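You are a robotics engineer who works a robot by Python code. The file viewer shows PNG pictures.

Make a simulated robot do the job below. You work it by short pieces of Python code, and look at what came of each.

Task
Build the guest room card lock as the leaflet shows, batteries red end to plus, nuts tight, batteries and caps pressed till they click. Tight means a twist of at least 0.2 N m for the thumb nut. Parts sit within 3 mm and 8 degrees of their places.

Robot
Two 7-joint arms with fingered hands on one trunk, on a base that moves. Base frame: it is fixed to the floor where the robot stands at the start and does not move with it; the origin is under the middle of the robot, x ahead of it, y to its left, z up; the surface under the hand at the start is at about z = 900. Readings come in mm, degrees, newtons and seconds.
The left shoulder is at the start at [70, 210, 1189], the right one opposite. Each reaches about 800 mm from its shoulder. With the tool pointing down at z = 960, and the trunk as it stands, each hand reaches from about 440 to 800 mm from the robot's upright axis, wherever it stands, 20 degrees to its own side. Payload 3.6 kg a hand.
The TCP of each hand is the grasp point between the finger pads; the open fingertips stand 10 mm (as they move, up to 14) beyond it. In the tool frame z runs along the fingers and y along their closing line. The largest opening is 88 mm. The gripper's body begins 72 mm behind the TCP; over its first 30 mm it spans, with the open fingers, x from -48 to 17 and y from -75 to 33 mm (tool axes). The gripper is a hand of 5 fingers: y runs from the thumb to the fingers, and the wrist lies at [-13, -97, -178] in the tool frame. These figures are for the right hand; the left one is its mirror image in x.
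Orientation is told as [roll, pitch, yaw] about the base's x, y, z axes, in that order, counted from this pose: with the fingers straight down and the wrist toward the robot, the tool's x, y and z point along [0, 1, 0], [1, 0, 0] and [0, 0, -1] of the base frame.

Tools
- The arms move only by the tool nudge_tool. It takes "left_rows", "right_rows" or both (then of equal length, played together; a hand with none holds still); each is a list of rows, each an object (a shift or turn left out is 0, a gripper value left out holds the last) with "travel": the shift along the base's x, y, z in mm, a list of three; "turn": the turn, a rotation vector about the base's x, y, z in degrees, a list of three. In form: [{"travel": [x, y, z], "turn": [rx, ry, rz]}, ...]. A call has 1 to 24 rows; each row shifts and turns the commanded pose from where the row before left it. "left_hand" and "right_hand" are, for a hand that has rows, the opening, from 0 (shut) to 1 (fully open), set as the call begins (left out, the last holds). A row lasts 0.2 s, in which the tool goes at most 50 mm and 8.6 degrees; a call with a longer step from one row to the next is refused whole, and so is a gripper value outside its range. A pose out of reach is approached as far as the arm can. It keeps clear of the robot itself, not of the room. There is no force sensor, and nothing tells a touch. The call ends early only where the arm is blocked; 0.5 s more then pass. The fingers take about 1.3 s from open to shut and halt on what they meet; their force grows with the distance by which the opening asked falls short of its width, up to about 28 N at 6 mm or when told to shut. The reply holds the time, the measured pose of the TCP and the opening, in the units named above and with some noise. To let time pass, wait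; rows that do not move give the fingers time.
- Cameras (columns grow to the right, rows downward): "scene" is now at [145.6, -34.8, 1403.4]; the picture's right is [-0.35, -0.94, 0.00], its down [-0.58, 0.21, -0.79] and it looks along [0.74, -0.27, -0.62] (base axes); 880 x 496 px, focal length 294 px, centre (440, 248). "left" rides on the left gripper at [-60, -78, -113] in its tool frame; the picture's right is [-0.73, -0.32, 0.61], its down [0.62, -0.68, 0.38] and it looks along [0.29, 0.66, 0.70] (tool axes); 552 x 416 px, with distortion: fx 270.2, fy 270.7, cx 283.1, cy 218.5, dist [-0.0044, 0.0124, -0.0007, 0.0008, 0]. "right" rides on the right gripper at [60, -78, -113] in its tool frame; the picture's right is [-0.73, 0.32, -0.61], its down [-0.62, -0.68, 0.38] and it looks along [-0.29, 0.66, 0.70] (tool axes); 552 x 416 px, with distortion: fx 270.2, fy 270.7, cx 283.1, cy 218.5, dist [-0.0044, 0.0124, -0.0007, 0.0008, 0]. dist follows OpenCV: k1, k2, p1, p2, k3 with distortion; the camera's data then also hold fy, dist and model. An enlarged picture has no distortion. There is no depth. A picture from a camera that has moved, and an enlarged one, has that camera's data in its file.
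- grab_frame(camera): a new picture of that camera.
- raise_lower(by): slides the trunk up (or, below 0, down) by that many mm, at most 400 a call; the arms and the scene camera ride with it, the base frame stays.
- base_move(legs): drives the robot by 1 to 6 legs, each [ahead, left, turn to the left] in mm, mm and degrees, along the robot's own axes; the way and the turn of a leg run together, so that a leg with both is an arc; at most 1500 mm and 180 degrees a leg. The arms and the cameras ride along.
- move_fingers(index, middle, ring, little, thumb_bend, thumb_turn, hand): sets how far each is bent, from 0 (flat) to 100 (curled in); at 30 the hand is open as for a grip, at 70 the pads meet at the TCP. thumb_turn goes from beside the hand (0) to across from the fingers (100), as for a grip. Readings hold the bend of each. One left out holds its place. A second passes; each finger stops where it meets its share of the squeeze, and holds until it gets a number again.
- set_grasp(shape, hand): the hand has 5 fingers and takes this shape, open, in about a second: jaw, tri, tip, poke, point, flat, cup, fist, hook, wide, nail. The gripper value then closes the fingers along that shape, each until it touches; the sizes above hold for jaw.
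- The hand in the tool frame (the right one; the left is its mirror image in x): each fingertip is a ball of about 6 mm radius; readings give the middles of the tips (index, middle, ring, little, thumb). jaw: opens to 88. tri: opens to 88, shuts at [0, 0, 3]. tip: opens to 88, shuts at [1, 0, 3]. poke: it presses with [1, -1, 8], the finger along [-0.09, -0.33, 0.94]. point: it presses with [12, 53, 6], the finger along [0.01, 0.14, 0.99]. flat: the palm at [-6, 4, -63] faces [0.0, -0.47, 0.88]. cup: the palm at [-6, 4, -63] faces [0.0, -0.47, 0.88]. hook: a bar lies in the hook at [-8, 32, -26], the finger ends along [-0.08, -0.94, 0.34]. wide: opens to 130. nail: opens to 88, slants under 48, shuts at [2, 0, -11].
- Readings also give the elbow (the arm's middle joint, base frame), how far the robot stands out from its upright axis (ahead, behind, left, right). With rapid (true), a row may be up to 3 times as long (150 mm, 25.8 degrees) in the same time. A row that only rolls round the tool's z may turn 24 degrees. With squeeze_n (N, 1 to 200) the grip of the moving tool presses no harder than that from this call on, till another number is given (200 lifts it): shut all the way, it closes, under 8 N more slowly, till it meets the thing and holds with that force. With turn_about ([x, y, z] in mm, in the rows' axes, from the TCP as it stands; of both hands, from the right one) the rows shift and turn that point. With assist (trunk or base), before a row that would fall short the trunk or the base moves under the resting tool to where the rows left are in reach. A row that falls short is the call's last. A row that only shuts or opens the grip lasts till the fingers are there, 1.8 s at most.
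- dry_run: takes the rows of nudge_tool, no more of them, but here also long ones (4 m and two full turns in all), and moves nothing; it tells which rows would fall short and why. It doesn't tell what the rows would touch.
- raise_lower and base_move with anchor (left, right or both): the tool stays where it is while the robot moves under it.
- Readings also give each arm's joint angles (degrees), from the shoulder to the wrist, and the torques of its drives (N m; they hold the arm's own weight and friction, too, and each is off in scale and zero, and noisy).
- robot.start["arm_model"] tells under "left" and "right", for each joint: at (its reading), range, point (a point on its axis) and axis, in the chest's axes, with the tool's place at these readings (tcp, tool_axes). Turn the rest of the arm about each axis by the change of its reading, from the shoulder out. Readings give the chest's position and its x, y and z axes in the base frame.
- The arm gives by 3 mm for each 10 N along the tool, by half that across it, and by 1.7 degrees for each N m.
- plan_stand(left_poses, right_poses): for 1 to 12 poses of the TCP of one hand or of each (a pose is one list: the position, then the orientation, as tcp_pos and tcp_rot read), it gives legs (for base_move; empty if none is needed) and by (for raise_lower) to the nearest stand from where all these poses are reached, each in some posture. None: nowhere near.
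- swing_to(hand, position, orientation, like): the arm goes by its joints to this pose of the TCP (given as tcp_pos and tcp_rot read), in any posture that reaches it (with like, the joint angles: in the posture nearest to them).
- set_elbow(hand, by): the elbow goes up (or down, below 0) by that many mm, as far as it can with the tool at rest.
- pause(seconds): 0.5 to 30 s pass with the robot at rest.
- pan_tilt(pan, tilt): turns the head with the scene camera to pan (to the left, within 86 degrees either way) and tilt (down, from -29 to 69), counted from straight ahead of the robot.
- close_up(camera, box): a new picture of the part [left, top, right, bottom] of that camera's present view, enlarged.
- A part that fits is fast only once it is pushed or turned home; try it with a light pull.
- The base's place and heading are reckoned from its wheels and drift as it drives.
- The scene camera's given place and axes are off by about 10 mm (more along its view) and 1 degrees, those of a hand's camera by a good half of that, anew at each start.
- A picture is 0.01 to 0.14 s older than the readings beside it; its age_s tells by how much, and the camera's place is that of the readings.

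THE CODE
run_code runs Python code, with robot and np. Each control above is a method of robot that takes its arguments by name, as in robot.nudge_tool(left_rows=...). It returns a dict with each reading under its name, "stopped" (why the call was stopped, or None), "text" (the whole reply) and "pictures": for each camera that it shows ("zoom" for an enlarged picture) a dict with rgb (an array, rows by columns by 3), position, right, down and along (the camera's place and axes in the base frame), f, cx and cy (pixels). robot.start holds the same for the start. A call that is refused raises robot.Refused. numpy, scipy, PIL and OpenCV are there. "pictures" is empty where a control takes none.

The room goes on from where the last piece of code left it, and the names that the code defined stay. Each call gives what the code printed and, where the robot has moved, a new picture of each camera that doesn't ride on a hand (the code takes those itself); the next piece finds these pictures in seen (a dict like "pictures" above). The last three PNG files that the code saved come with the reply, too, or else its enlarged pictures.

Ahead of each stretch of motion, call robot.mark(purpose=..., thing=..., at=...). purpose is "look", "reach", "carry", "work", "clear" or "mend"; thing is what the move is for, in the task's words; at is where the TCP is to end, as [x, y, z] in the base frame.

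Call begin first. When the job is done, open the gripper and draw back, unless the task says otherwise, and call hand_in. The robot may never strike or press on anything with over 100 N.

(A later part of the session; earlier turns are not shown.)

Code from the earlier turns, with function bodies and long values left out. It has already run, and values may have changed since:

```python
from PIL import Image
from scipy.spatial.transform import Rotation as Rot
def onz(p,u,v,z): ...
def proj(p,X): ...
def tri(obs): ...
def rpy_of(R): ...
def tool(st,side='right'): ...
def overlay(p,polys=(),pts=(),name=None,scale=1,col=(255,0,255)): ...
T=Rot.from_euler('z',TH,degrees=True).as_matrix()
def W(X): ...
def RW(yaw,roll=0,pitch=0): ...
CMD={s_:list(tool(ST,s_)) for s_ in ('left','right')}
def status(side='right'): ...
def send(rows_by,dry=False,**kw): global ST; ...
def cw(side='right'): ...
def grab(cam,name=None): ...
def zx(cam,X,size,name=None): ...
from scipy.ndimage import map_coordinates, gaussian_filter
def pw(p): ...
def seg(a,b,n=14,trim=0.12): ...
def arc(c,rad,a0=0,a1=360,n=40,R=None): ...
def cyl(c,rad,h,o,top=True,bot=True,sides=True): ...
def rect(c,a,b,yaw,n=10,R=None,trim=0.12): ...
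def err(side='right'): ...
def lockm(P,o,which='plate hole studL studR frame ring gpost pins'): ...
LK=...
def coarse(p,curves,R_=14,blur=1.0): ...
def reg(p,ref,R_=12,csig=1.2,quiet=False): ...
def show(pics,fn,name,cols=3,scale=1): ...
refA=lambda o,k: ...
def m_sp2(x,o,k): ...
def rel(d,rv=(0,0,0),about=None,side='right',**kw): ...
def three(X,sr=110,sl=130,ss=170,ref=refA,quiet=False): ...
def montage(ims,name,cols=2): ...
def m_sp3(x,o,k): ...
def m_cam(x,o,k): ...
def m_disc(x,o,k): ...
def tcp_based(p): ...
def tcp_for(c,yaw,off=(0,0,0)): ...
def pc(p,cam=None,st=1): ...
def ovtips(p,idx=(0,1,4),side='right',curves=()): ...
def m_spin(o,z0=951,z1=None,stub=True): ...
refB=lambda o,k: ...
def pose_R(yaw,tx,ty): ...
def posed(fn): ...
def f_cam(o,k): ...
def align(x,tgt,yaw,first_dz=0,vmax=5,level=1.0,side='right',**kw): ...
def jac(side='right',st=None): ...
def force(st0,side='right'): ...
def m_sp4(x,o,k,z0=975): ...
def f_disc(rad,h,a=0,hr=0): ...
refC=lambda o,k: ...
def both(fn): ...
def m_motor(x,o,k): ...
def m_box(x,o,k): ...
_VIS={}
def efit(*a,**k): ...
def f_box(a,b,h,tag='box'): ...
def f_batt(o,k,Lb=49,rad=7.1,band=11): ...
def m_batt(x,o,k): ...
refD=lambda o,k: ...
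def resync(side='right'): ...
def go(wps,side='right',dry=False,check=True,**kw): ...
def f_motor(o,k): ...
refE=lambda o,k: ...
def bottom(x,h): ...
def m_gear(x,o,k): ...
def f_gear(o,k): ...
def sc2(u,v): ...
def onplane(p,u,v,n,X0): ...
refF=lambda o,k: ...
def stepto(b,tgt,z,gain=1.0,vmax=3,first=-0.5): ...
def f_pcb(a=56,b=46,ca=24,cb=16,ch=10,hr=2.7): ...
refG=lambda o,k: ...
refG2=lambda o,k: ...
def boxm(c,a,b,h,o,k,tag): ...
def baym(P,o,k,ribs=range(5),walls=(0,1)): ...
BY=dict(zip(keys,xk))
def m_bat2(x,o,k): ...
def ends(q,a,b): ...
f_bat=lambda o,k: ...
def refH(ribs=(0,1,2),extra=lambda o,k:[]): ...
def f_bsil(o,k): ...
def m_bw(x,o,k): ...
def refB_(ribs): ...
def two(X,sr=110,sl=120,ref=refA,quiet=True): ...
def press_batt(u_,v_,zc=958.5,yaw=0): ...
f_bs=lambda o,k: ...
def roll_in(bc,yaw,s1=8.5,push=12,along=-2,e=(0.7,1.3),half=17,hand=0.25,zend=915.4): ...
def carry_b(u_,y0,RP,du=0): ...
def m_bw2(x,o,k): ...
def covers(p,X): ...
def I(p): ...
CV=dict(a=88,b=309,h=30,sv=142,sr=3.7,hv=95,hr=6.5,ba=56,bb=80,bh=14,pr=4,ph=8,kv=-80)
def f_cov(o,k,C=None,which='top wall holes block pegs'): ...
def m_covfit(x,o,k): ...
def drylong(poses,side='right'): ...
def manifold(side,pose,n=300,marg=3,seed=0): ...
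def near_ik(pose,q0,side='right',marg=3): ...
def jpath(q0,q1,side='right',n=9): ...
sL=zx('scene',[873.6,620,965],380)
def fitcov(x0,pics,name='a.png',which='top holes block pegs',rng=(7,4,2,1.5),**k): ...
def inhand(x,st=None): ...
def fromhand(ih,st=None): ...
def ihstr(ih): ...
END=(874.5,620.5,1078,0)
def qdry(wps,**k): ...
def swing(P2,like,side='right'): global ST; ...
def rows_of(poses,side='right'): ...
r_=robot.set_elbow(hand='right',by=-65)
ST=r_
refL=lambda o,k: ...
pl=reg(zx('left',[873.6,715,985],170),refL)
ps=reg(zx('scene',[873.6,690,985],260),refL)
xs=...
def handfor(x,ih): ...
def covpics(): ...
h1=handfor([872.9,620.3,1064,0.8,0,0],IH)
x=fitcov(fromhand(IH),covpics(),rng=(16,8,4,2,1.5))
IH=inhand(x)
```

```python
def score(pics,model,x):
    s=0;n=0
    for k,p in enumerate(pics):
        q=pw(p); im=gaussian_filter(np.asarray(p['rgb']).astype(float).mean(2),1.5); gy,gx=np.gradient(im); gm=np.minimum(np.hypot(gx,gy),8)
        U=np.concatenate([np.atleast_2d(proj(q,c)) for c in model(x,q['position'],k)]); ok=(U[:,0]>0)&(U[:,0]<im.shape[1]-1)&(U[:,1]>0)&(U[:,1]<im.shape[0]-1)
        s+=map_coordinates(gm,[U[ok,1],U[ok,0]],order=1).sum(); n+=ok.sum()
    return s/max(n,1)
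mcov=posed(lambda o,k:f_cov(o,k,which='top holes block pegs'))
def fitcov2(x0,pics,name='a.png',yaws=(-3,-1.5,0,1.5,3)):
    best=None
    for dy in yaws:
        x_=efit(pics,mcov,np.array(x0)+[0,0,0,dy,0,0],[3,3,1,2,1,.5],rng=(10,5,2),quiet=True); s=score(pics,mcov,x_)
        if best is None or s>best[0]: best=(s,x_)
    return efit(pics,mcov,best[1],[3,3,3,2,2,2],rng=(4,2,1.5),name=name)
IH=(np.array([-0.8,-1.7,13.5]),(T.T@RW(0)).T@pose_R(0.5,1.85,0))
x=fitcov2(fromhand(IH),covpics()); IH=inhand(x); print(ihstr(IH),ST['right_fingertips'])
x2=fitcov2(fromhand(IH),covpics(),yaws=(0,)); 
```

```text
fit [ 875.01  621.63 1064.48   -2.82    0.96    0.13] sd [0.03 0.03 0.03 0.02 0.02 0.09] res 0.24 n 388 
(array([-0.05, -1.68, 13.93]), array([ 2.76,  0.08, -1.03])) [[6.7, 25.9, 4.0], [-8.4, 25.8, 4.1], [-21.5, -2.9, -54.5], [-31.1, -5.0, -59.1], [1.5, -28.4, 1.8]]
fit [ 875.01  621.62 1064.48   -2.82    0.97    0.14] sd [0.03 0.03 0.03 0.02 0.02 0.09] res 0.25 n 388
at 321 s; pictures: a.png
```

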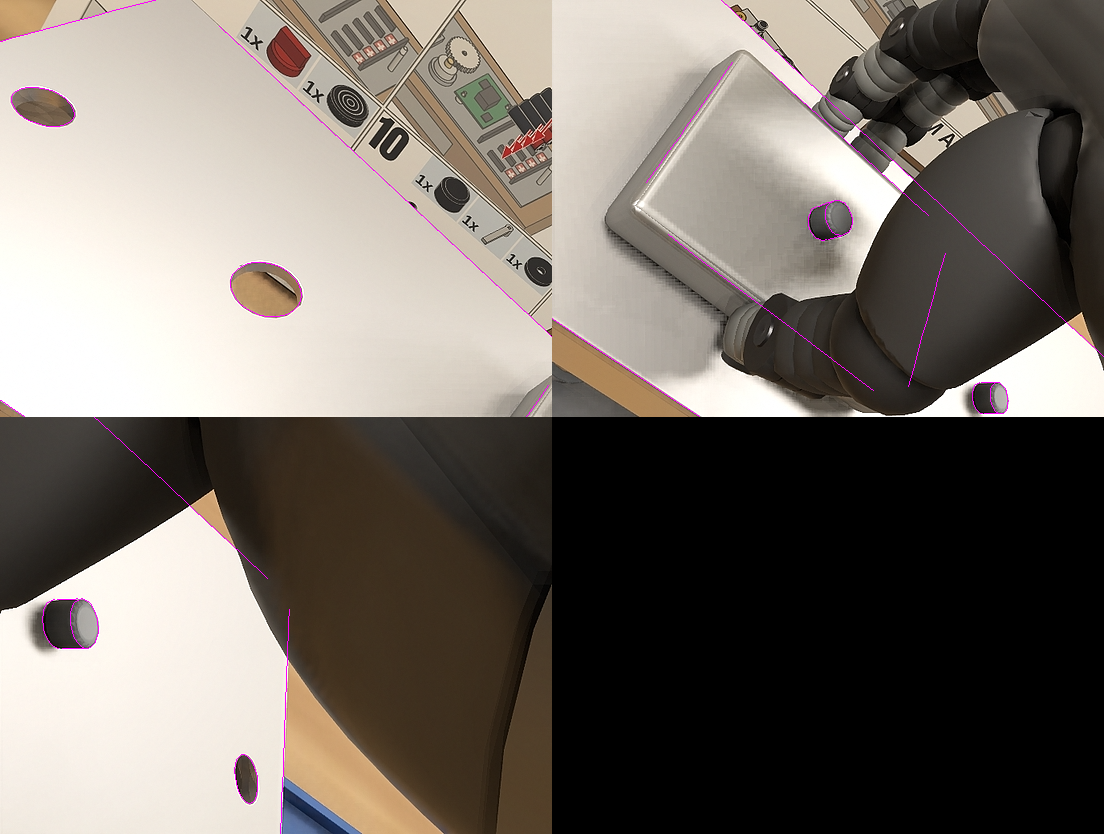

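```python
def refN(o,k):   # what stays visible under the hovering cover: the plate's near and left edges, the studs' feet
    r_=lockm(LK,o,'plate'); out=[r_[1],r_[0][12:]]
    for s_ in (1,-1): out+=cyl([873.6,620+142*s_,966],2.95,18,o,top=False)
    return out
def lsfit(x0,name='b.png',ref=refN):
    pl=reg(zx('left',[860,735,(x0[2]+948)/2],230),ref,quiet=True); ps=reg(zx('scene',[873.6,630,(x0[2]+948)/2],420),ref,quiet=True)
    def f(o,k):
        c=f_cov(o,k,which='top wall holes')
        return c if o[2]>60 else f_cov(o,k,which='wall')+rect(np.zeros(3),CV['a'],CV['b'],0,n=30,trim=.03)[:2]
    x_=efit([pl,ps],posed(f),x0,[3,3,3,.5,.5,.3],rng=(5,3,2,1.5))
    _VIS.clear(); show([pl,ps],lambda o,k:ref(o,k)+posed(f)(x_,o,k),name,cols=1,scale=1) if 0 else None
    ims=[overlay(p_,[proj(p_,c) for c in ref(p_['position'],k)+posed(f)(x_,p_['position'],k)]) for k,p_ in enumerate((pl,ps))]
    M=Image.new('RGB',(552+880,496)); M.paste(ims[0],(0,0)); M.paste(ims[1],(552,0)); M.save(name)
    return x_
xl=lsfit(x); print(xl-x)
```

```text
fit [ 873.65  621.58 1064.3    -2.87    1.01   -0.1 ] sd [0.22 0.05 0.17 0.08 0.07 0.08] res 0.25 n 345 
[-1.36 -0.05 -0.18 -0.05  0.05 -0.23]
at 321 s; pictures: b.png
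```

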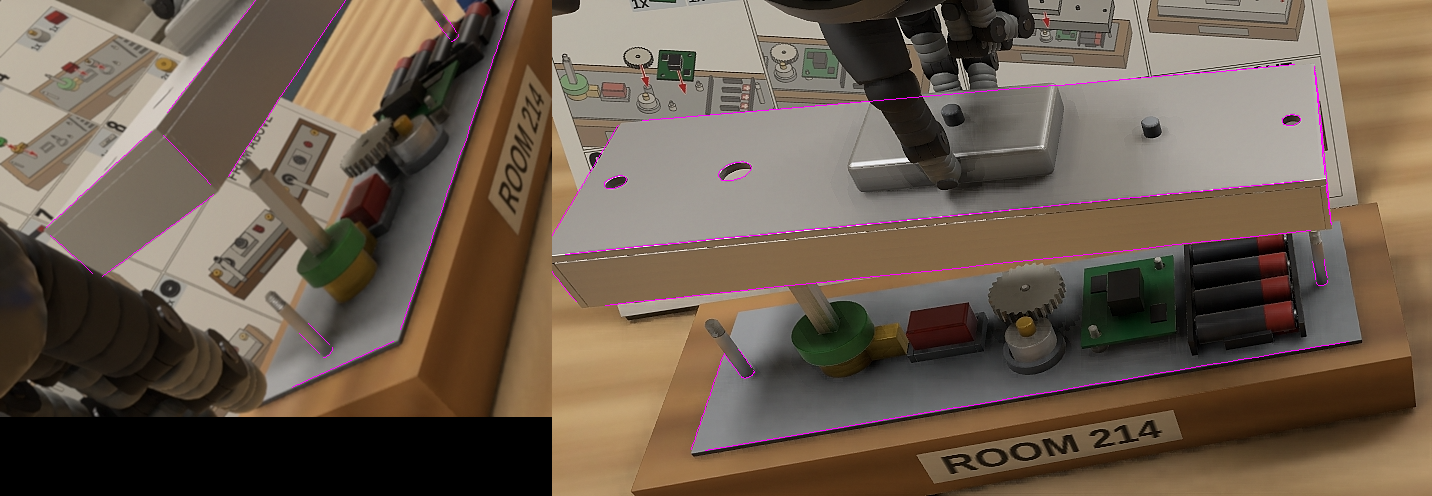

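```python
def smooth(x,tgt,n=10,lead=1.0,side='right',**kw):
    """brings the held part from the measured pose x to the pose tgt on an S-curve; the sideways part is done after the share lead of the rows"""
    x=np.array(x,float); tgt=np.array(tgt,float); c=cw(side); R0_=CMD[side][1]; a=x[:3]-err(side)
    rv=Rot.from_matrix(pose_R(*tgt[3:6])@pose_R(*x[3:6]).T).as_rotvec(); d=tgt[:3]-x[:3]
    S=lambda t:(lambda t:t*t*(3-2*t))(min(1,t)); ps=[]
    for i in range(1,n+1):
        s1,s2=S(i/n/lead),S(i/n); Rw=Rot.from_rotvec(rv*s1).as_matrix()
        ps.append(tuple(a+Rw@(c-a)+[d[0]*s1,d[1]*s1,d[2]*s2])+(T@Rw@T.T@R0_,))
    r_=send({side:rows_of(ps,side)},**kw); status(side); return r_
xm=x.copy(); xm[0]=874.0; stH=ST
smooth(xm,[873.1,620.3,1031.5,0.25,0,0],n=10); print('F',force(stH))
x=fitcov2(fromhand(IH),covpics(),yaws=(-1.5,0,1.5)); IH=inhand(x); print(ihstr(IH))
xl=lsfit(x); print(xl-x)
```

```text
right t 323.0 W [ 874.35  621.95 1045.9 ] rpy [-2.6 -0.1  1.1] err [0.73 0.58 1.46] [ 0.2   0.3  -0.43] w 34.6 q [121.7, 20.9, -126.1, 95.8, 79.1, -68.7, 97.3] stopped None
F [-0.62 -0.51  1.67]
fit [ 872.53  620.59 1031.93    1.45    0.34    0.12] sd [0.03 0.03 0.04 0.02 0.02 0.09] res 0.25 n 384 
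(array([-0.69, -1.87, 14.02]), array([2.95, 0.21, 0.35]))
Traceback (most recent call last):
  File "code173", line 10, in lsfit
    x_=efit([pl,ps],posed(f),x0,[3,3,3,.5,.5,.3],rng=(5,3,2,1.5))
  File "code63", line 4, in efit
    _VIS.clear(); return _efit(*a,**k)
                         ~~~~~^^^^^^^^
  File "code39", line 30, in efit
    s_=least_squares(f,x[fr],loss='cauchy',f_scale=max(0.7,R_/3),max_nfev=25,xtol=1e-7); x[fr]=s_.x
  File "code39", line 29, in f
    return np.r_[np.concatenate([((pj(k,np.concatenate(curves(xx,k)),xx)-Tg)*N).sum(1)[ok] for k,(Tg,N,ok) in enumerate(data)]),(y-x0[fr])/sig[fr]]
                                   ~~~~~~~~~~~~~~~~~~~~~~~~~~~~~~~~~~~~~^~~
ValueError: operands could not be broadcast together with shapes (270,2) (132,2)
at 323 s; pictures: scene, a.png
```

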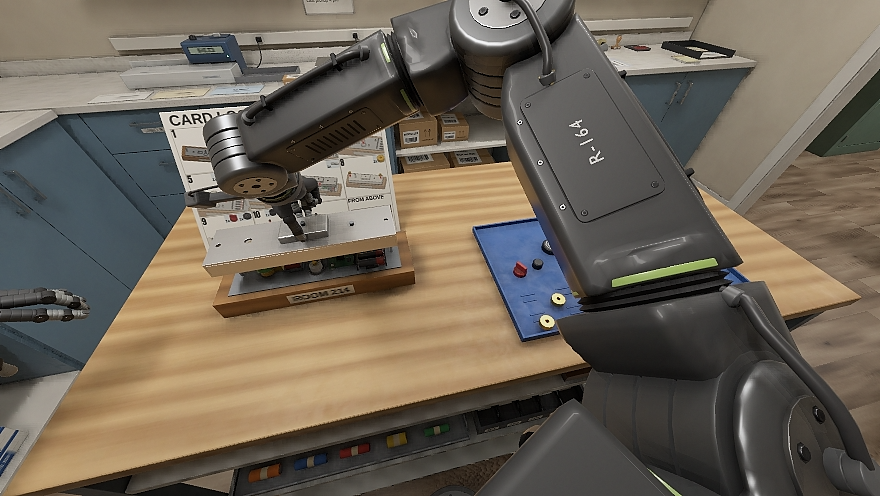

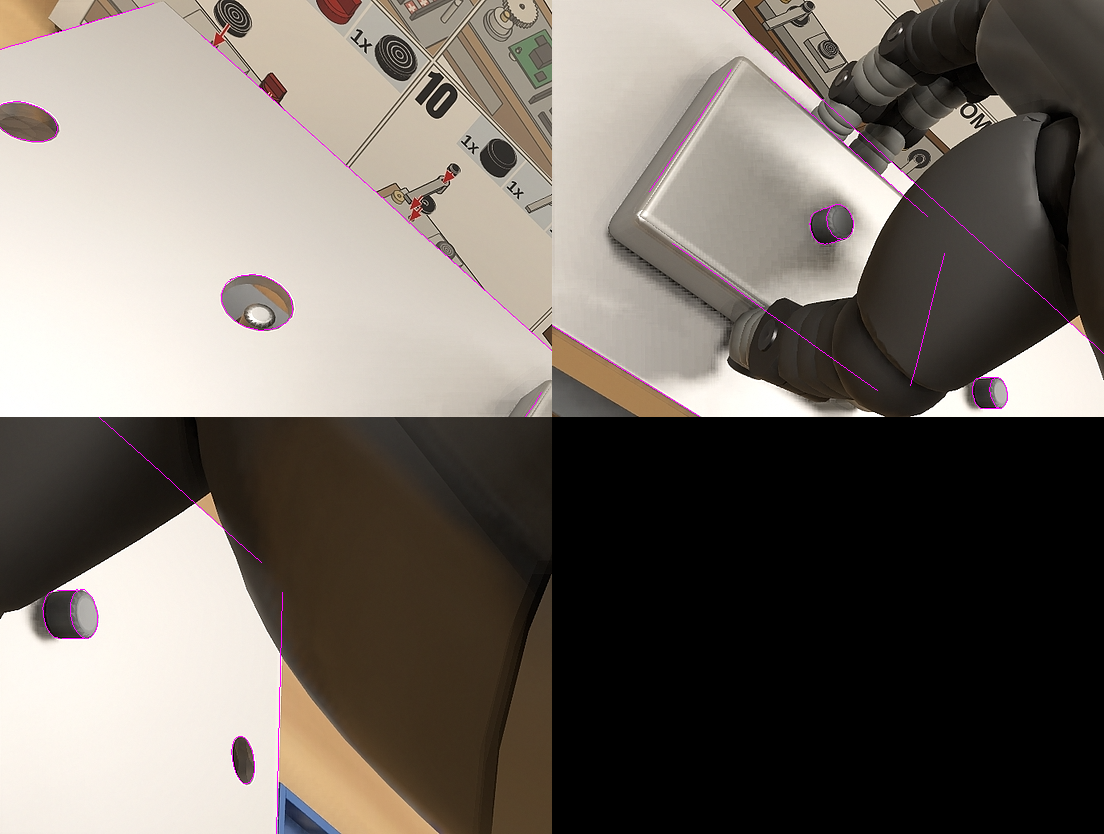

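```python
def lsfit(x0,name='b.png',ref=refN):
    pl=reg(zx('left',[860,735,(x0[2]+948)/2],230),ref,quiet=True); ps=reg(zx('scene',[873.6,630,(x0[2]+948)/2],440),ref,quiet=True)
    def f(o,k): return f_cov(o,k,which='top wall holes' if k else 'top wall')
    x_=efit([pl,ps],posed(f),x0,[3,3,3,.5,.5,.3],rng=(5,3,2,1.5))
    _VIS.clear()
    ims=[overlay(p_,[proj(p_,c) for c in ref(p_['position'],k)+posed(f)(x_,p_['position'],k)]) for k,p_ in enumerate((pl,ps))]
    M=Image.new('RGB',(552+880,496)); M.paste(ims[0],(0,0)); M.paste(ims[1],(552,0)); M.save(name)
    return x_
def refN2(o,k):
    r_=lockm(LK,o,'plate'); return [r_[1],r_[0][14:]]+cyl([873.6,762,966],2.95,18,o,top=False)
xl=lsfit(x,ref=refN2); print(xl-x)
def hole(x,v=95): return np.array(x[:3])+pose_R(*x[3:6])@[0,v,0]
print('hole right cam',hole(x),'hole l/s',hole(xl))
ph=tcp_based(zx('right',hole(x),40))
xs_=efit([ph],lambda y,o,k:[arc([y[0],y[1],1023.2],2.9)],[872.6,715.4],[3,3],rng=(25,12,6,3),name='a.png')
```

```text
fit [ 871.22  619.9  1032.3     1.2     0.1    -0.07] sd [0.29 0.07 0.22 0.1  0.09 0.08] res 0.28 n 314 
[-1.31 -0.7   0.38 -0.24 -0.24 -0.19]
hole right cam [ 870.13  715.56 1032.5 ] hole l/s [ 869.22  714.88 1032.47]
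fit [872.61 714.56] sd [0.04 0.03] res 0.61 n 30
at 323 s; pictures: b.png, a.png
```

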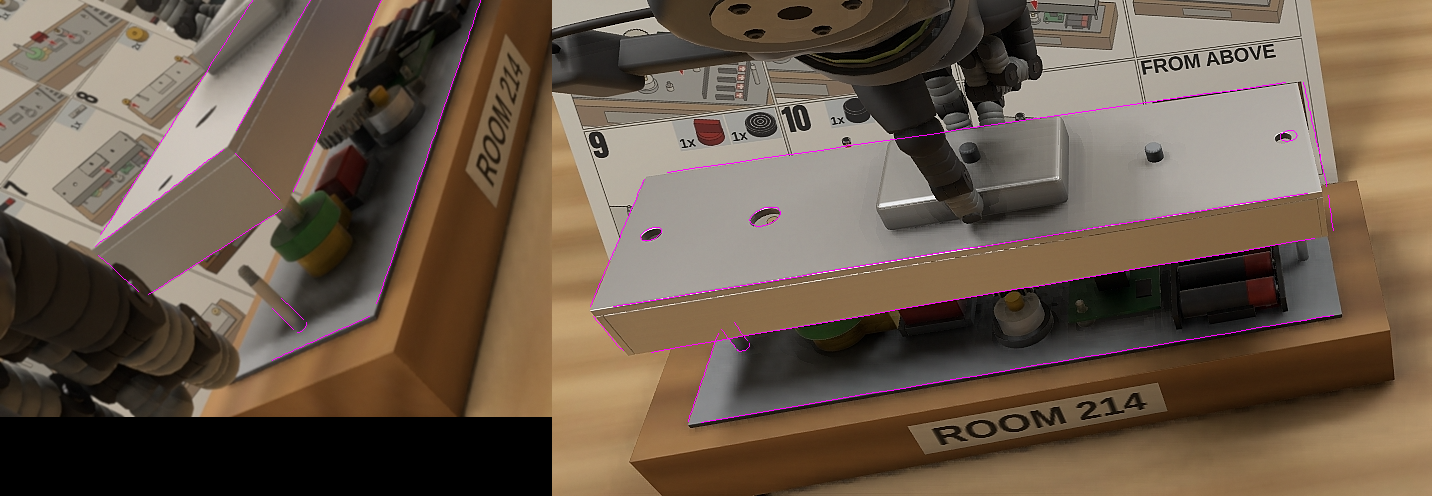

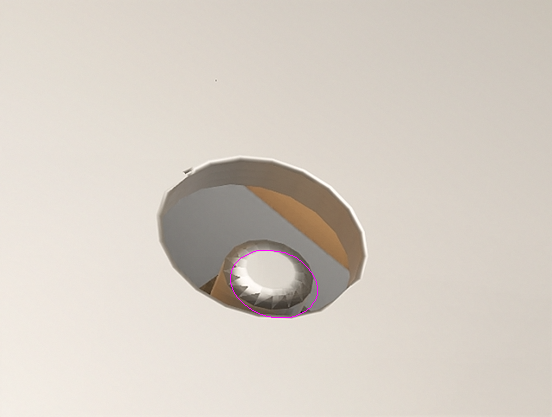

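```python
print(onz(pw(ph),271,271,1024))
xm=np.array([871.9,620.3,1032.1,1.35,0.25,0.05]); stH=ST
smooth(xm,[873.5,620.3,1023.5,0.6,0,0],n=10,lead=0.6); print('F',force(stH))
x=fitcov2(fromhand(IH),covpics(),yaws=(-1,0,1),name=None); IH=inhand(x); print(ihstr(IH),'hole',hole(x))
def holepics(x,name='a.png',size=36,v=95):
    h_=hole(x,v); ps=[tcp_based(zx('right',h_,size)),zx('scene',h_,70),zx('left',h_,size+10)]
    montage([I(p_) for p_ in ps],name,3); return ps
hp=holepics(x)
```

```text
[ 872.82  715.27 1024.  ]
right t 325.0 W [ 874.69  621.53 1037.2 ] rpy [-3.   0.1  0.5] err [-0.54  0.13  1.37] [ 0.05  0.54 -0.28] w 34.6 q [120.7, 20.4, -126.4, 95.1, 78.7, -68.8, 97.7] stopped None
F [-0.    0.58 -0.65]
fit [ 873.05  620.18 1023.31    1.04   -0.44    0.3 ] sd [0.03 0.04 0.04 0.02 0.02 0.1 ] res 0.25 n 382 
(array([-0.61, -1.63, 13.95]), array([2.56, 0.19, 0.54])) hole [ 871.32  715.16 1022.59]
at 325 s; pictures: scene, a.png
```

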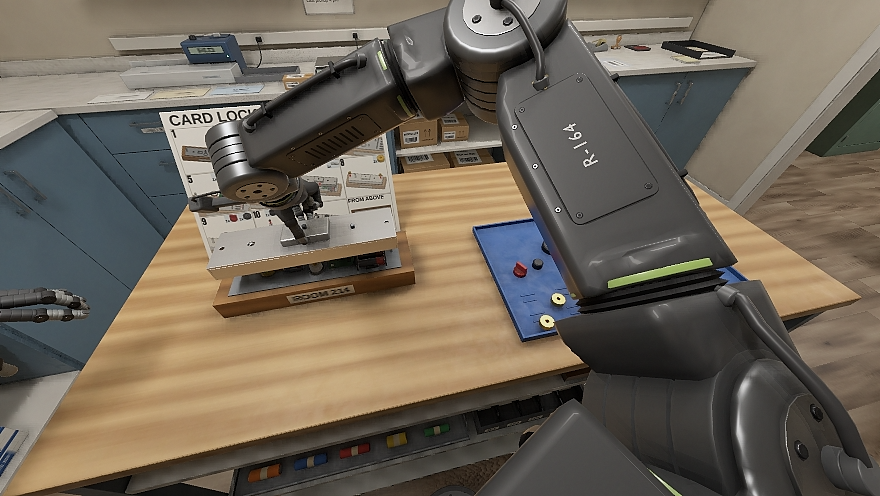

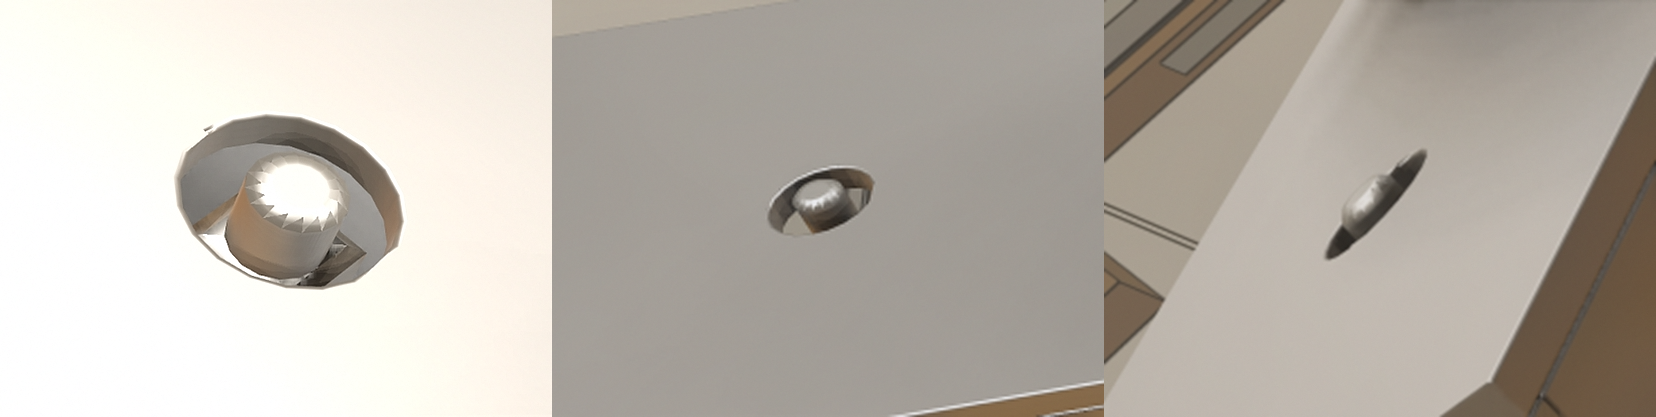

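```python
def stubm(c,o,zb=1017.5): 
    return cyl([c[0],c[1],c[2]-0.9],3.0,c[2]-0.9-zb,o,top=False,bot=False)
h0=hole(x)
outs=[]
for k,p_ in enumerate(hp):
    q=dict(pw(p_)); q['position']=q['position']-coarse(q,[arc(h0,6.3)],12)
    y=efit([q],lambda y,o,k:[arc(y,6.3,n=60)],h0,[1,1,1],rng=(8,4,2),quiet=True); q['position']=q['position']-(y-h0); outs.append(q)
pts=[(299,188),(820-552,196),(1368-1104,201)]
# the scene picture was cropped in the montage
pts[1]=sc2(*pts[1]); print(pts)
print(tri([(outs[0],*pts[0]),(outs[1],*pts[1]),(outs[2],*pts[2])]) if 1 else '', 'hole',h0)
for z_ in (1023.5,1024,1024.5): print(z_,[(onz(q,*pt,z_)-h0)[:2].round(2) for q,pt in zip(outs,pts)])
montage([overlay(q,[proj(q,arc(h0,6.3))],[pt]) for q,pt in zip(outs,pts)],'a.png',3)
```

```text
[(299, 188), (430.4864864864865, 233.13189448441247), (264, 201)]
(array([ 871.79,  715.24, 1023.2 ]), [0.25, 0.13, 0.14]) hole [ 871.32  715.16 1022.59]
1023.5 [array([0.52, 0.2 ]), array([-0.04, -0.27]), array([-0.72,  1.31])]
1024 [array([0.24, 0.09]), array([-0.64, -0.6 ]), array([-2.42,  3.38])]
1024.5 [array([-0.03, -0.02]), array([-1.25, -0.93]), array([-4.11,  5.45])]
at 325 s; pictures: a.png
```

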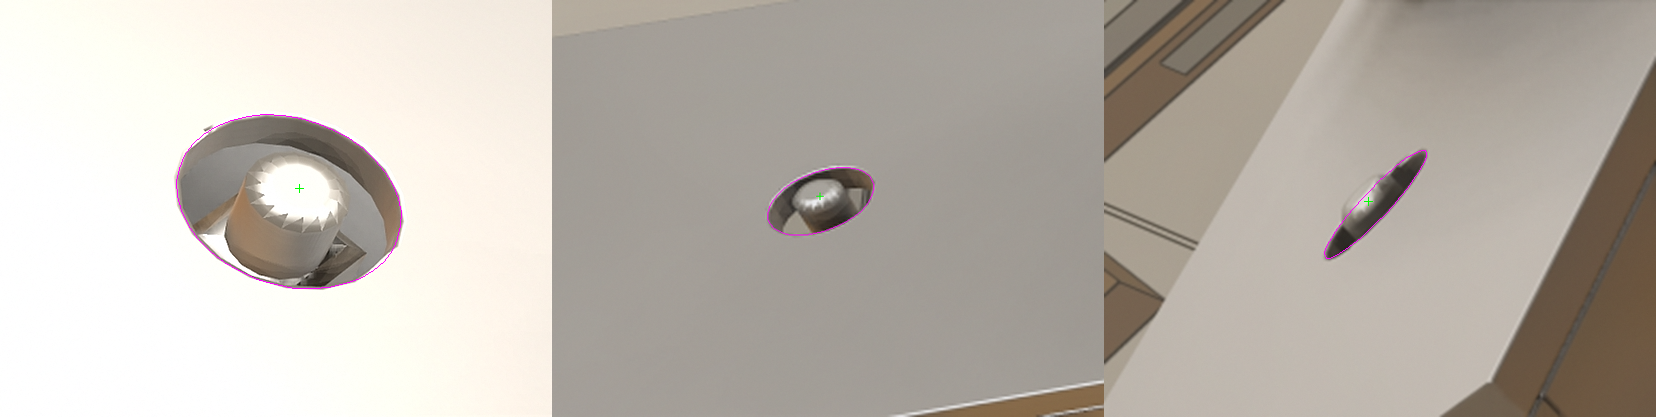

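```python
stH=ST; xm=x.copy()
smooth(xm,[x[0],x[1]+0.05,x[2]-9,x[3]-0.28,-0.2,0.1],n=7,lead=0.4); print('F',force(stH))
x=fitcov2(fromhand(IH),covpics(),yaws=(-1,0,1),name=None); IH=inhand(x); print(ihstr(IH),'hole',hole(x))
hp=holepics(x); xl=lsfit(x,ref=refN2); print(xl-x)
```

```text
right t 326.6 W [ 875.7   622.68 1027.4 ] rpy [-2.7 -0.5  0.2] err [0.51 1.3  0.56] [ 0.12  0.14 -0.3 ] w 34.6 q [120.3, 19.7, -127.9, 95.6, 77.5, -67.6, 100.1] stopped None
F [-0.16 -0.45  0.52]
fit [ 874.02  621.04 1013.55    0.51    0.04   -0.34] sd [0.03 0.03 0.04 0.02 0.02 0.1 ] res 0.25 n 378 
(array([-0.98, -1.8 , 13.89]), array([2.74, 0.16, 0.31])) hole [ 873.17  716.04 1013.62]
fit [ 873.9   620.13 1014.27    0.4    -0.03   -0.51] sd [0.23 0.05 0.19 0.09 0.08 0.08] res 0.25 n 345 
[-0.12 -0.91  0.71 -0.11 -0.07 -0.17]
at 327 s; pictures: scene, a.png, b.png
```

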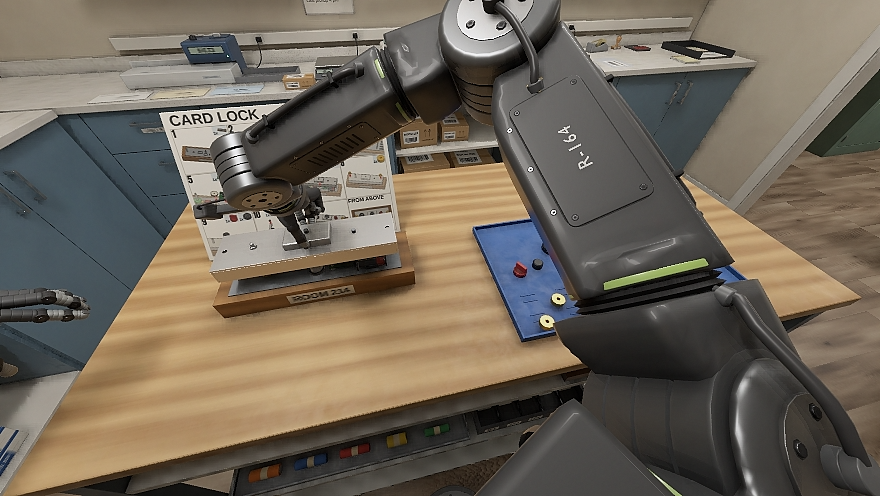

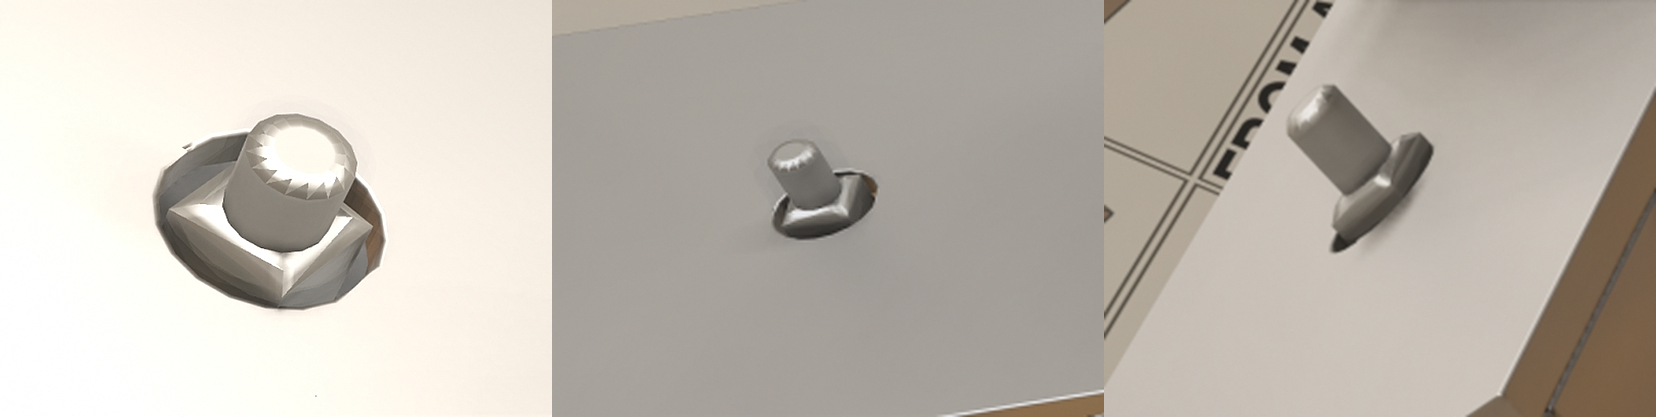

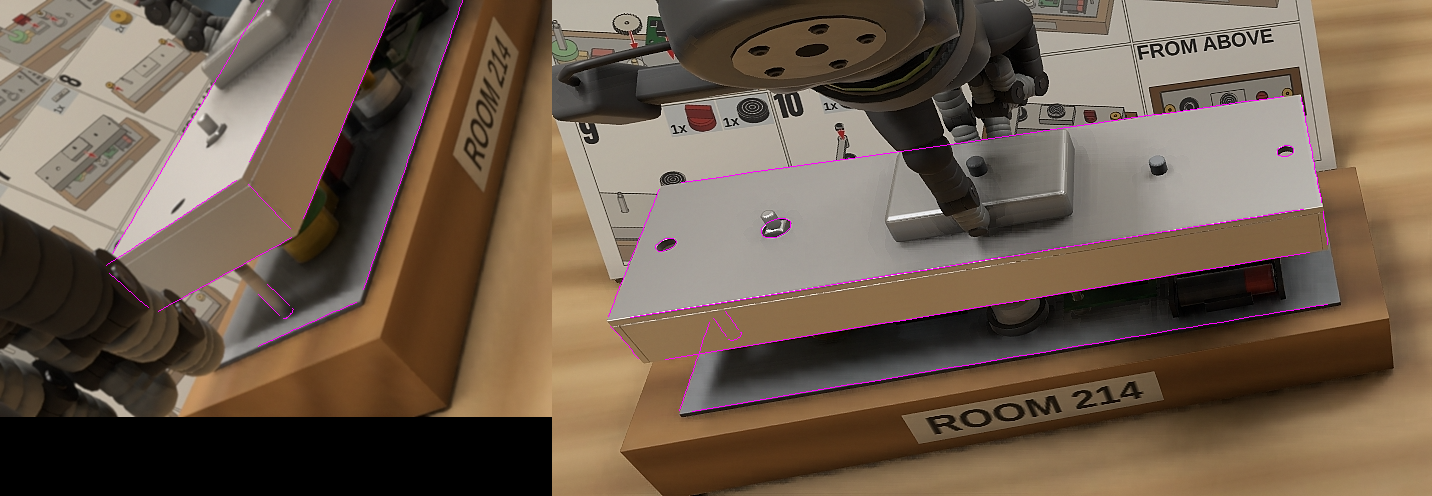

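```python
stH=ST; xm=np.array([873.95,620.2,1014.2,0.45,0.0,-0.3])
smooth(xm,[873.6,620.0,990.3,0.05,0,0],n=10,lead=0.7); print('F',force(stH))
x=fitcov2(fromhand(IH),covpics(),yaws=(-1,0,1),name=None); IH=inhand(x); print(ihstr(IH),'hole',hole(x))
def refN3(o,k):
    r_=lockm(LK,o,'plate'); return [r_[1],r_[0][26:]]
xl=lsfit(x,ref=refN3); print(xl-x)
hpL=[tcp_based(zx('right',hole(x,142),24)),zx('scene',hole(x,142),70)]; hpR=[tcp_based(zx('right',hole(x,-142),50)),zx('scene',hole(x,-142),70)]
montage([I(p_) for p_ in hpL+hpR],'a.png',2)
```

```text
right t 328.9 W [ 875.6   622.65 1004.3 ] rpy [-2.6 -0.1 -0.3] err [0.67 1.48 1.37] [ 0.22  0.24 -0.4 ] w 34.6 q [117.6, 19.3, -128.6, 95.4, 75.3, -66.8, 102.5] stopped None
F [ 1.24  0.93 -1.01]
fit [873.77 620.98 990.43   0.15  -0.09   0.14] sd [0.03 0.04 0.04 0.02 0.02 0.09] res 0.25 n 374 
(array([-1.05, -1.85, 13.93]), array([2.51, 0.23, 0.45])) hole [873.51 715.98 990.27]
fit [873.61 620.02 990.13   0.05  -0.1   -0.08] sd [0.22 0.05 0.2  0.08 0.08 0.08] res 0.24 n 343 
[-0.16 -0.96 -0.3  -0.1  -0.   -0.22]
at 329 s; pictures: scene, b.png, a.png
```

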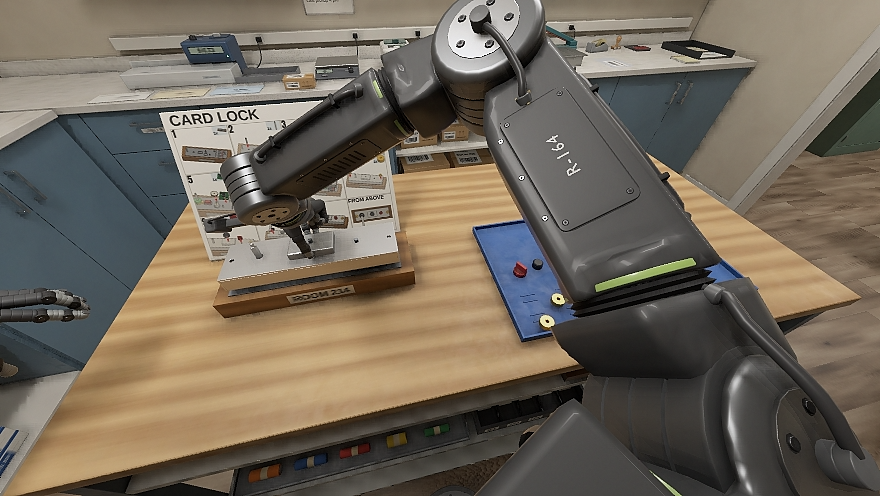

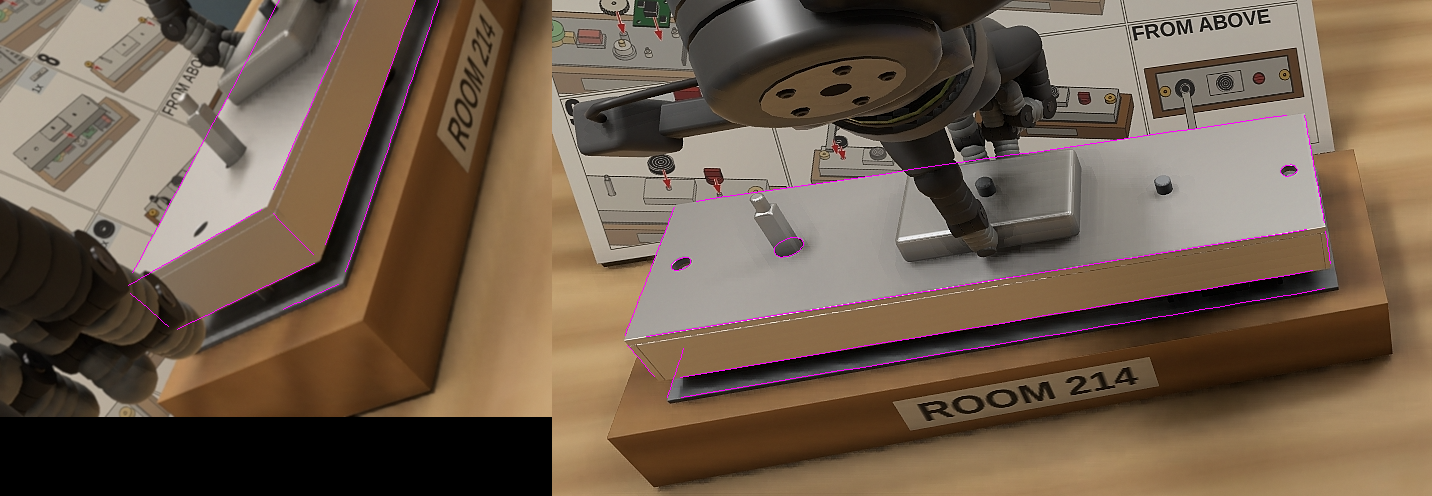

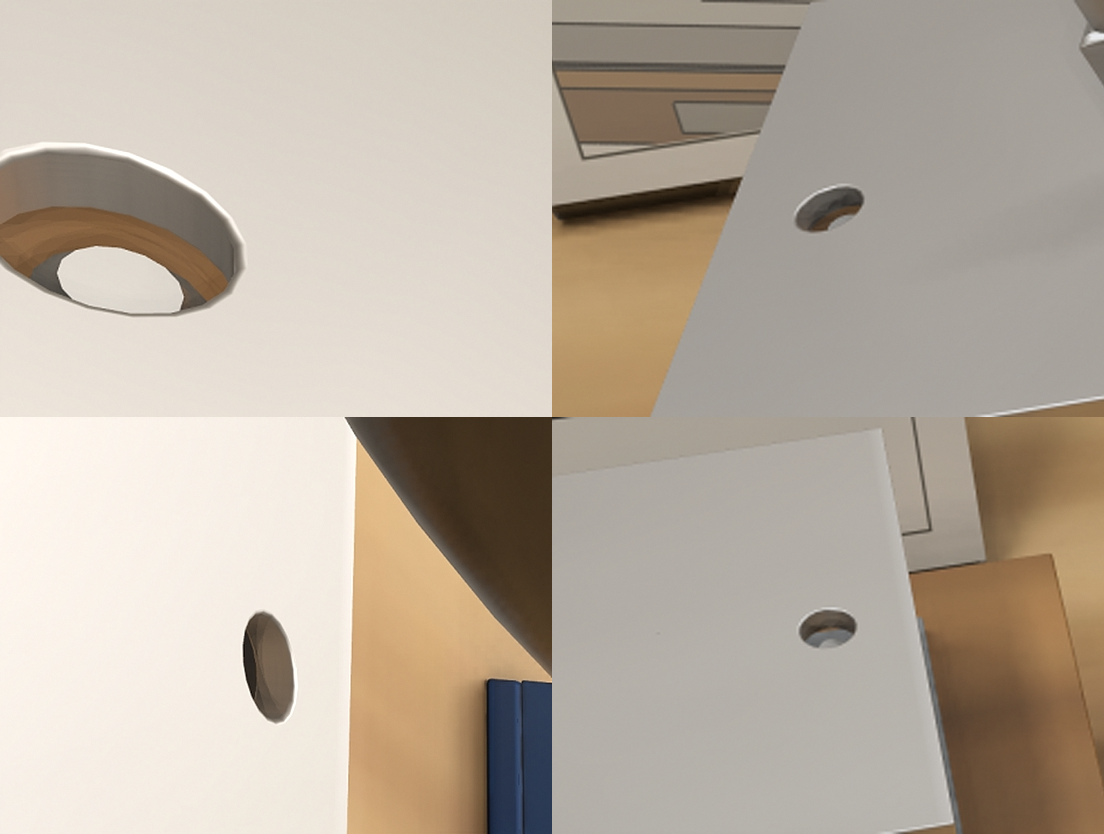

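```python
stH=ST; xm=np.array([873.65,620.05,990.2,0.08,-0.1,0.0])
smooth(xm,[873.6,620.0,976.6,0.05,0,0],n=9,lead=0.3); print('F',force(stH))
x=fitcov2(fromhand(IH),covpics(),yaws=(0,),name=None); print(ihstr(inhand(x)))
xl=lsfit(x,ref=refN3); print(xl-x)
```

```text
right t 330.8 W [875.08 621.97 995.2 ] rpy [-2.6 -0.3 -0.3] err [0.2  0.87 5.86] [ 0.12  0.04 -0.37] w 34.4 q [116.4, 19.1, -128.8, 95.2, 74.0, -66.5, 103.4] stopped None
F [ 2.12  0.49 16.26]
fit [873.2  620.07 981.86   0.54   0.1   -0.27] sd [0.03 0.03 0.04 0.02 0.02 0.11] res 0.25 n 361 
(array([-1.3 , -1.94, 13.4 ]), array([2.7 , 0.01, 0.84]))
fit [869.67 619.09 984.74  -1.    -1.01   0.08] sd [0.34 0.09 0.3  0.13 0.12 0.12] res 0.46 n 238 
[-3.53 -0.98  2.88 -1.54 -1.11  0.35]
at 331 s; pictures: scene, b.png
```

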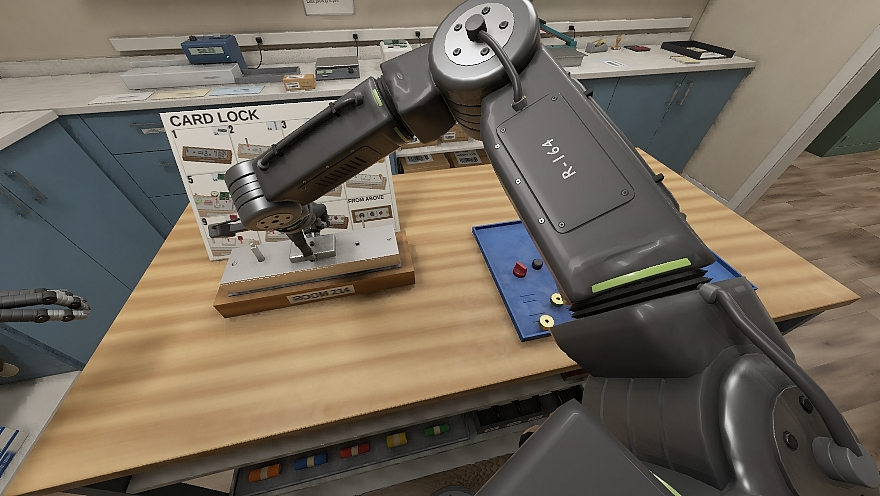

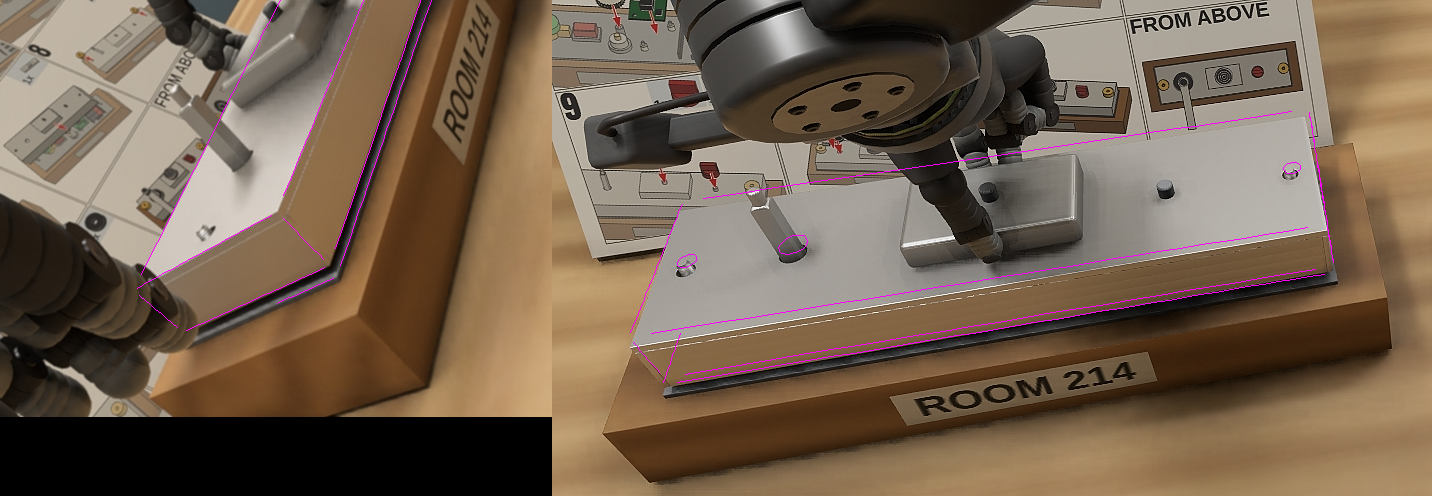

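```python
print(BY)
ims=[I(zx('left',[835,765,952],60)),I(zx('left',[830,600,950],110)),I(tcp_based(zx('right',hole(x,95),50))),I(tcp_based(zx('right',hole(x,142),30))),I(zx('right',[830,640,950],70)),I(zx('right',hole(x,-142),50))]
montage(ims,'a.png',3)
montage([I(zx('scene',[830,700,955],170)),I(zx('scene',[830,530,955],170))],'b.png',1)
```

```text
{'wl': np.float64(546.3263705744843), 'wr': np.float64(491.8699789264271), 'wt': np.float64(2.762053711122955), 'wz': np.float64(959.1398151651424), 'wa': np.float64(75.48094534117644), 'rv': np.float64(519.0759958737732), 'rl': np.float64(23.766528134262387), 'rt': np.float64(2.5985065638013474), 'rz': np.float64(955.4145455636278), 'rp': np.float64(18.279784800732283)}
at 331 s; pictures: a.png, b.png
```

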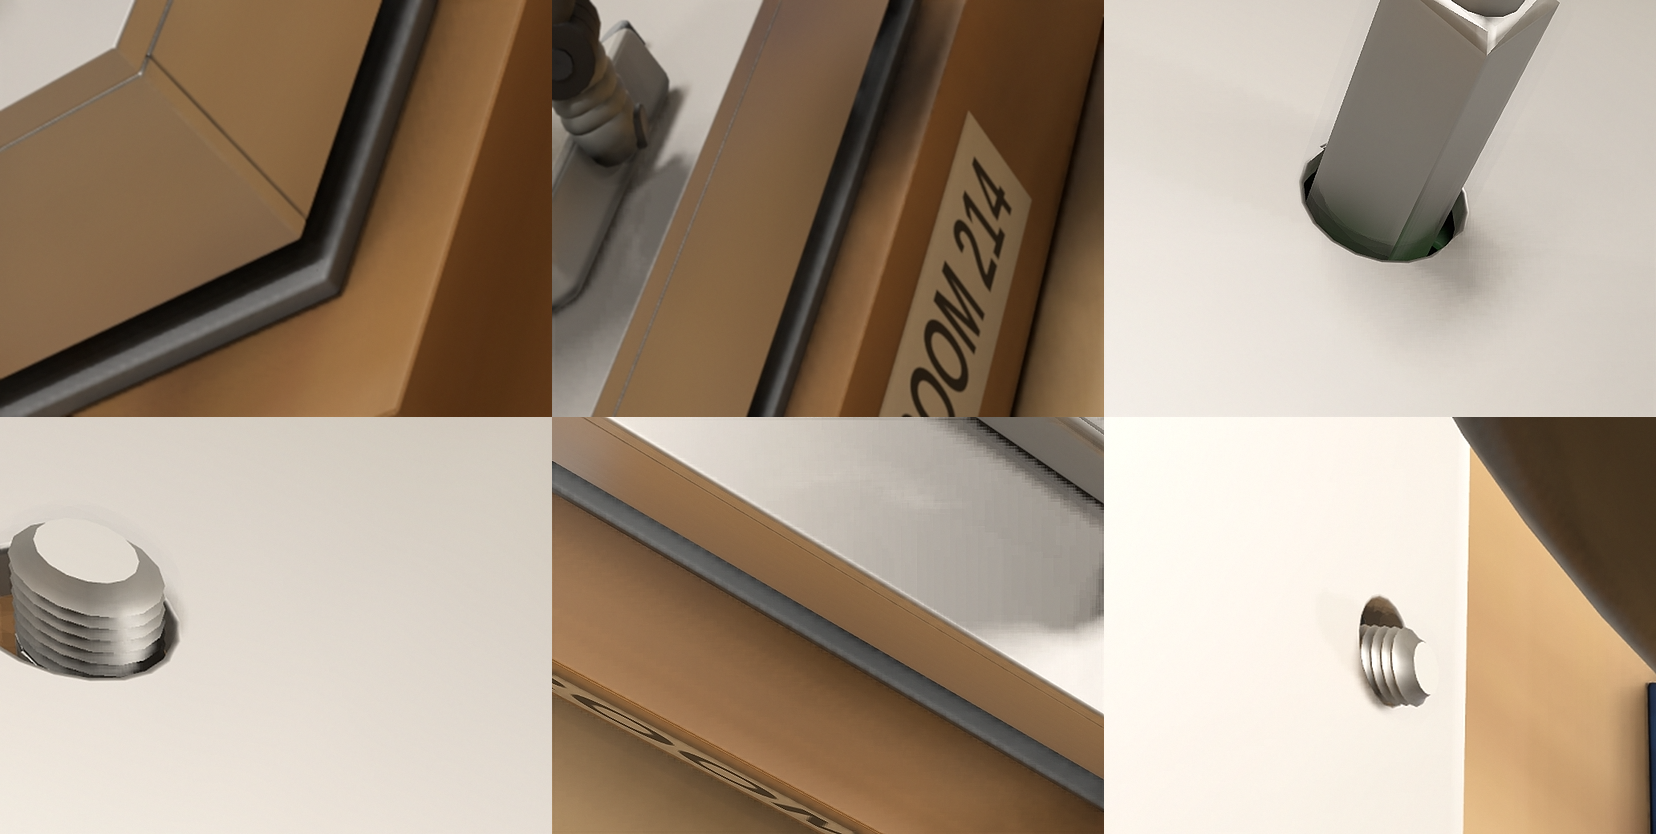

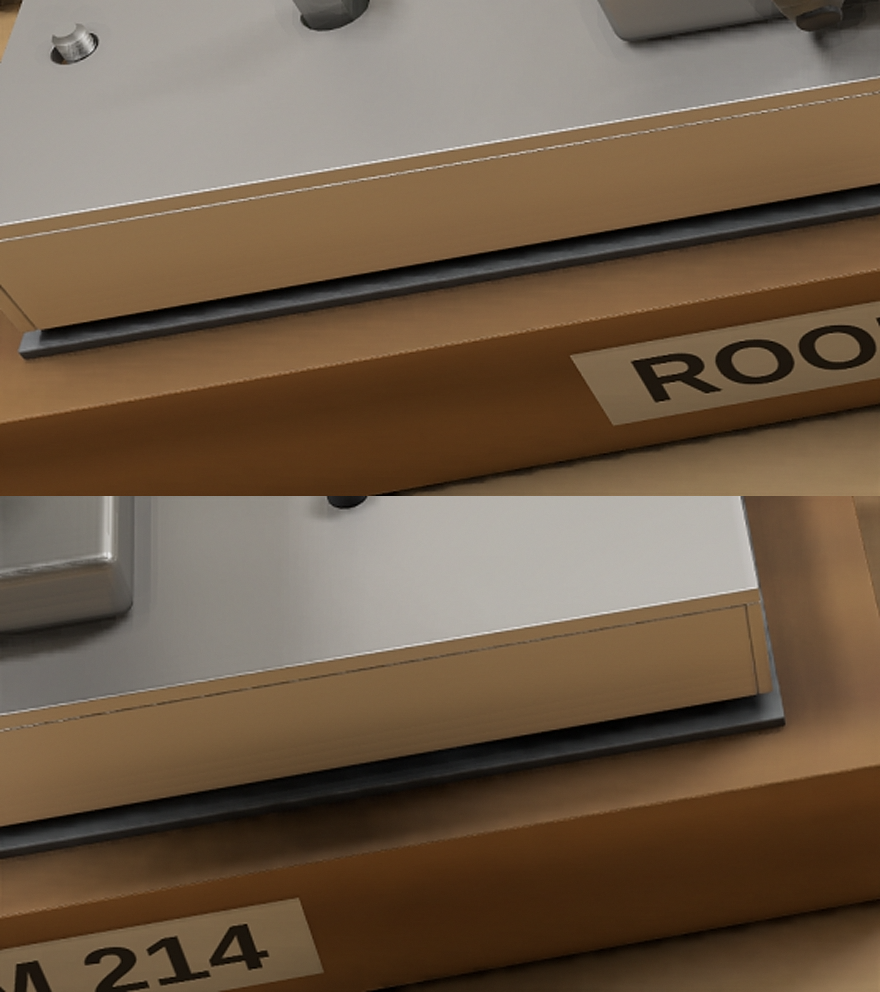

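```python
def woodm(y,o,k,far=False):
    uc,vc,a,b,zt=y; r_=rect([uc,vc,zt],a,b,0,n=30,trim=.03); out=[r_[1]]
    if o[1]>vc+b/2: out+=[r_[0][8:],seg([uc-a/2,vc+b/2,zt],[uc-a/2,vc+b/2,905],10)]
    else: out+=[r_[0][12:],r_[2][:20]]
    return out
pl0=dict(pl); ps0=reg(sL,lambda o,k:lockm(LK,o,'plate studL studR'))
y0=[873.6,620,131,353,944.5]
for a_,b_ in ((131,353),(125,345),(135,360),(121,343)):
    yw=efit([pl0,ps0],woodm,[873.6,620,a_,b_,944.5],[0,0,5,5,.3],rng=(12,6,3,1.5),name='a.png',cols=1)
```

```text
scene reg shift [-0.1  -0.98 -0.67] vs cam reading [-0.1  -0.98 -0.67]
Traceback (most recent call last):
  File "code182", line 9, in <module>
    yw=efit([pl0,ps0],woodm,[873.6,620,a_,b_,944.5],[0,0,5,5,.3],rng=(12,6,3,1.5),name='a.png',cols=1)
  File "code63", line 4, in efit
    _VIS.clear(); return _efit(*a,**k)
                         ~~~~~^^^^^^^^
  File "code39", line 30, in efit
    s_=least_squares(f,x[fr],loss='cauchy',f_scale=max(0.7,R_/3),max_nfev=25,xtol=1e-7); x[fr]=s_.x
  File "code39", line 29, in f
    return np.r_[np.concatenate([((pj(k,np.concatenate(curves(xx,k)),xx)-Tg)*N).sum(1)[ok] for k,(Tg,N,ok) in enumerate(data)]),(y-x0[fr])/sig[fr]]
                                   ~~~~~~~~~~~~~~~~~~~~~~~~~~~~~~~~~~~~~^~~
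ValueError: operands could not be broadcast together with shapes (68,2) (62,2)
at 331 s; pictures: none, as the robot has not moved
```

```python
def woodm(y,o,k):
    uc,vc,a,b,zt=y; r_=rect([uc,vc,zt],a,b,0,n=30,trim=.03); out=[r_[1]]
    if o[1]>800: out+=[r_[0][12:],seg([uc-a/2,vc+b/2,zt],[uc-a/2,vc+b/2,905],10)]
    else: out+=[r_[0][16:],r_[2][:20]]
    return out
print(onz(pl0,0,0,944.5), [onz(ps0,*p_,944.5) for p_ in ((880,330),(836,132),(42,250))])
I(ps0).save('b.png')
yw=efit([pl0,ps0],woodm,[873.6,620,131,353,944.5],[0,0,5,5,.3],rng=(20,12,6,3,1.5),name='a.png',cols=1)
```

```text
[ 3631.57 -2347.2    944.5 ] [array([801.83, 439.97, 944.5 ]), array([931.35, 440.26, 944.5 ]), array([933.45, 800.84, 944.5 ])]
fit [873.6  620.   121.04 358.95 945.84] sd [0.   0.   0.96 0.25 0.48] res 0.23 n 65
at 331 s; pictures: b.png, a.png
```

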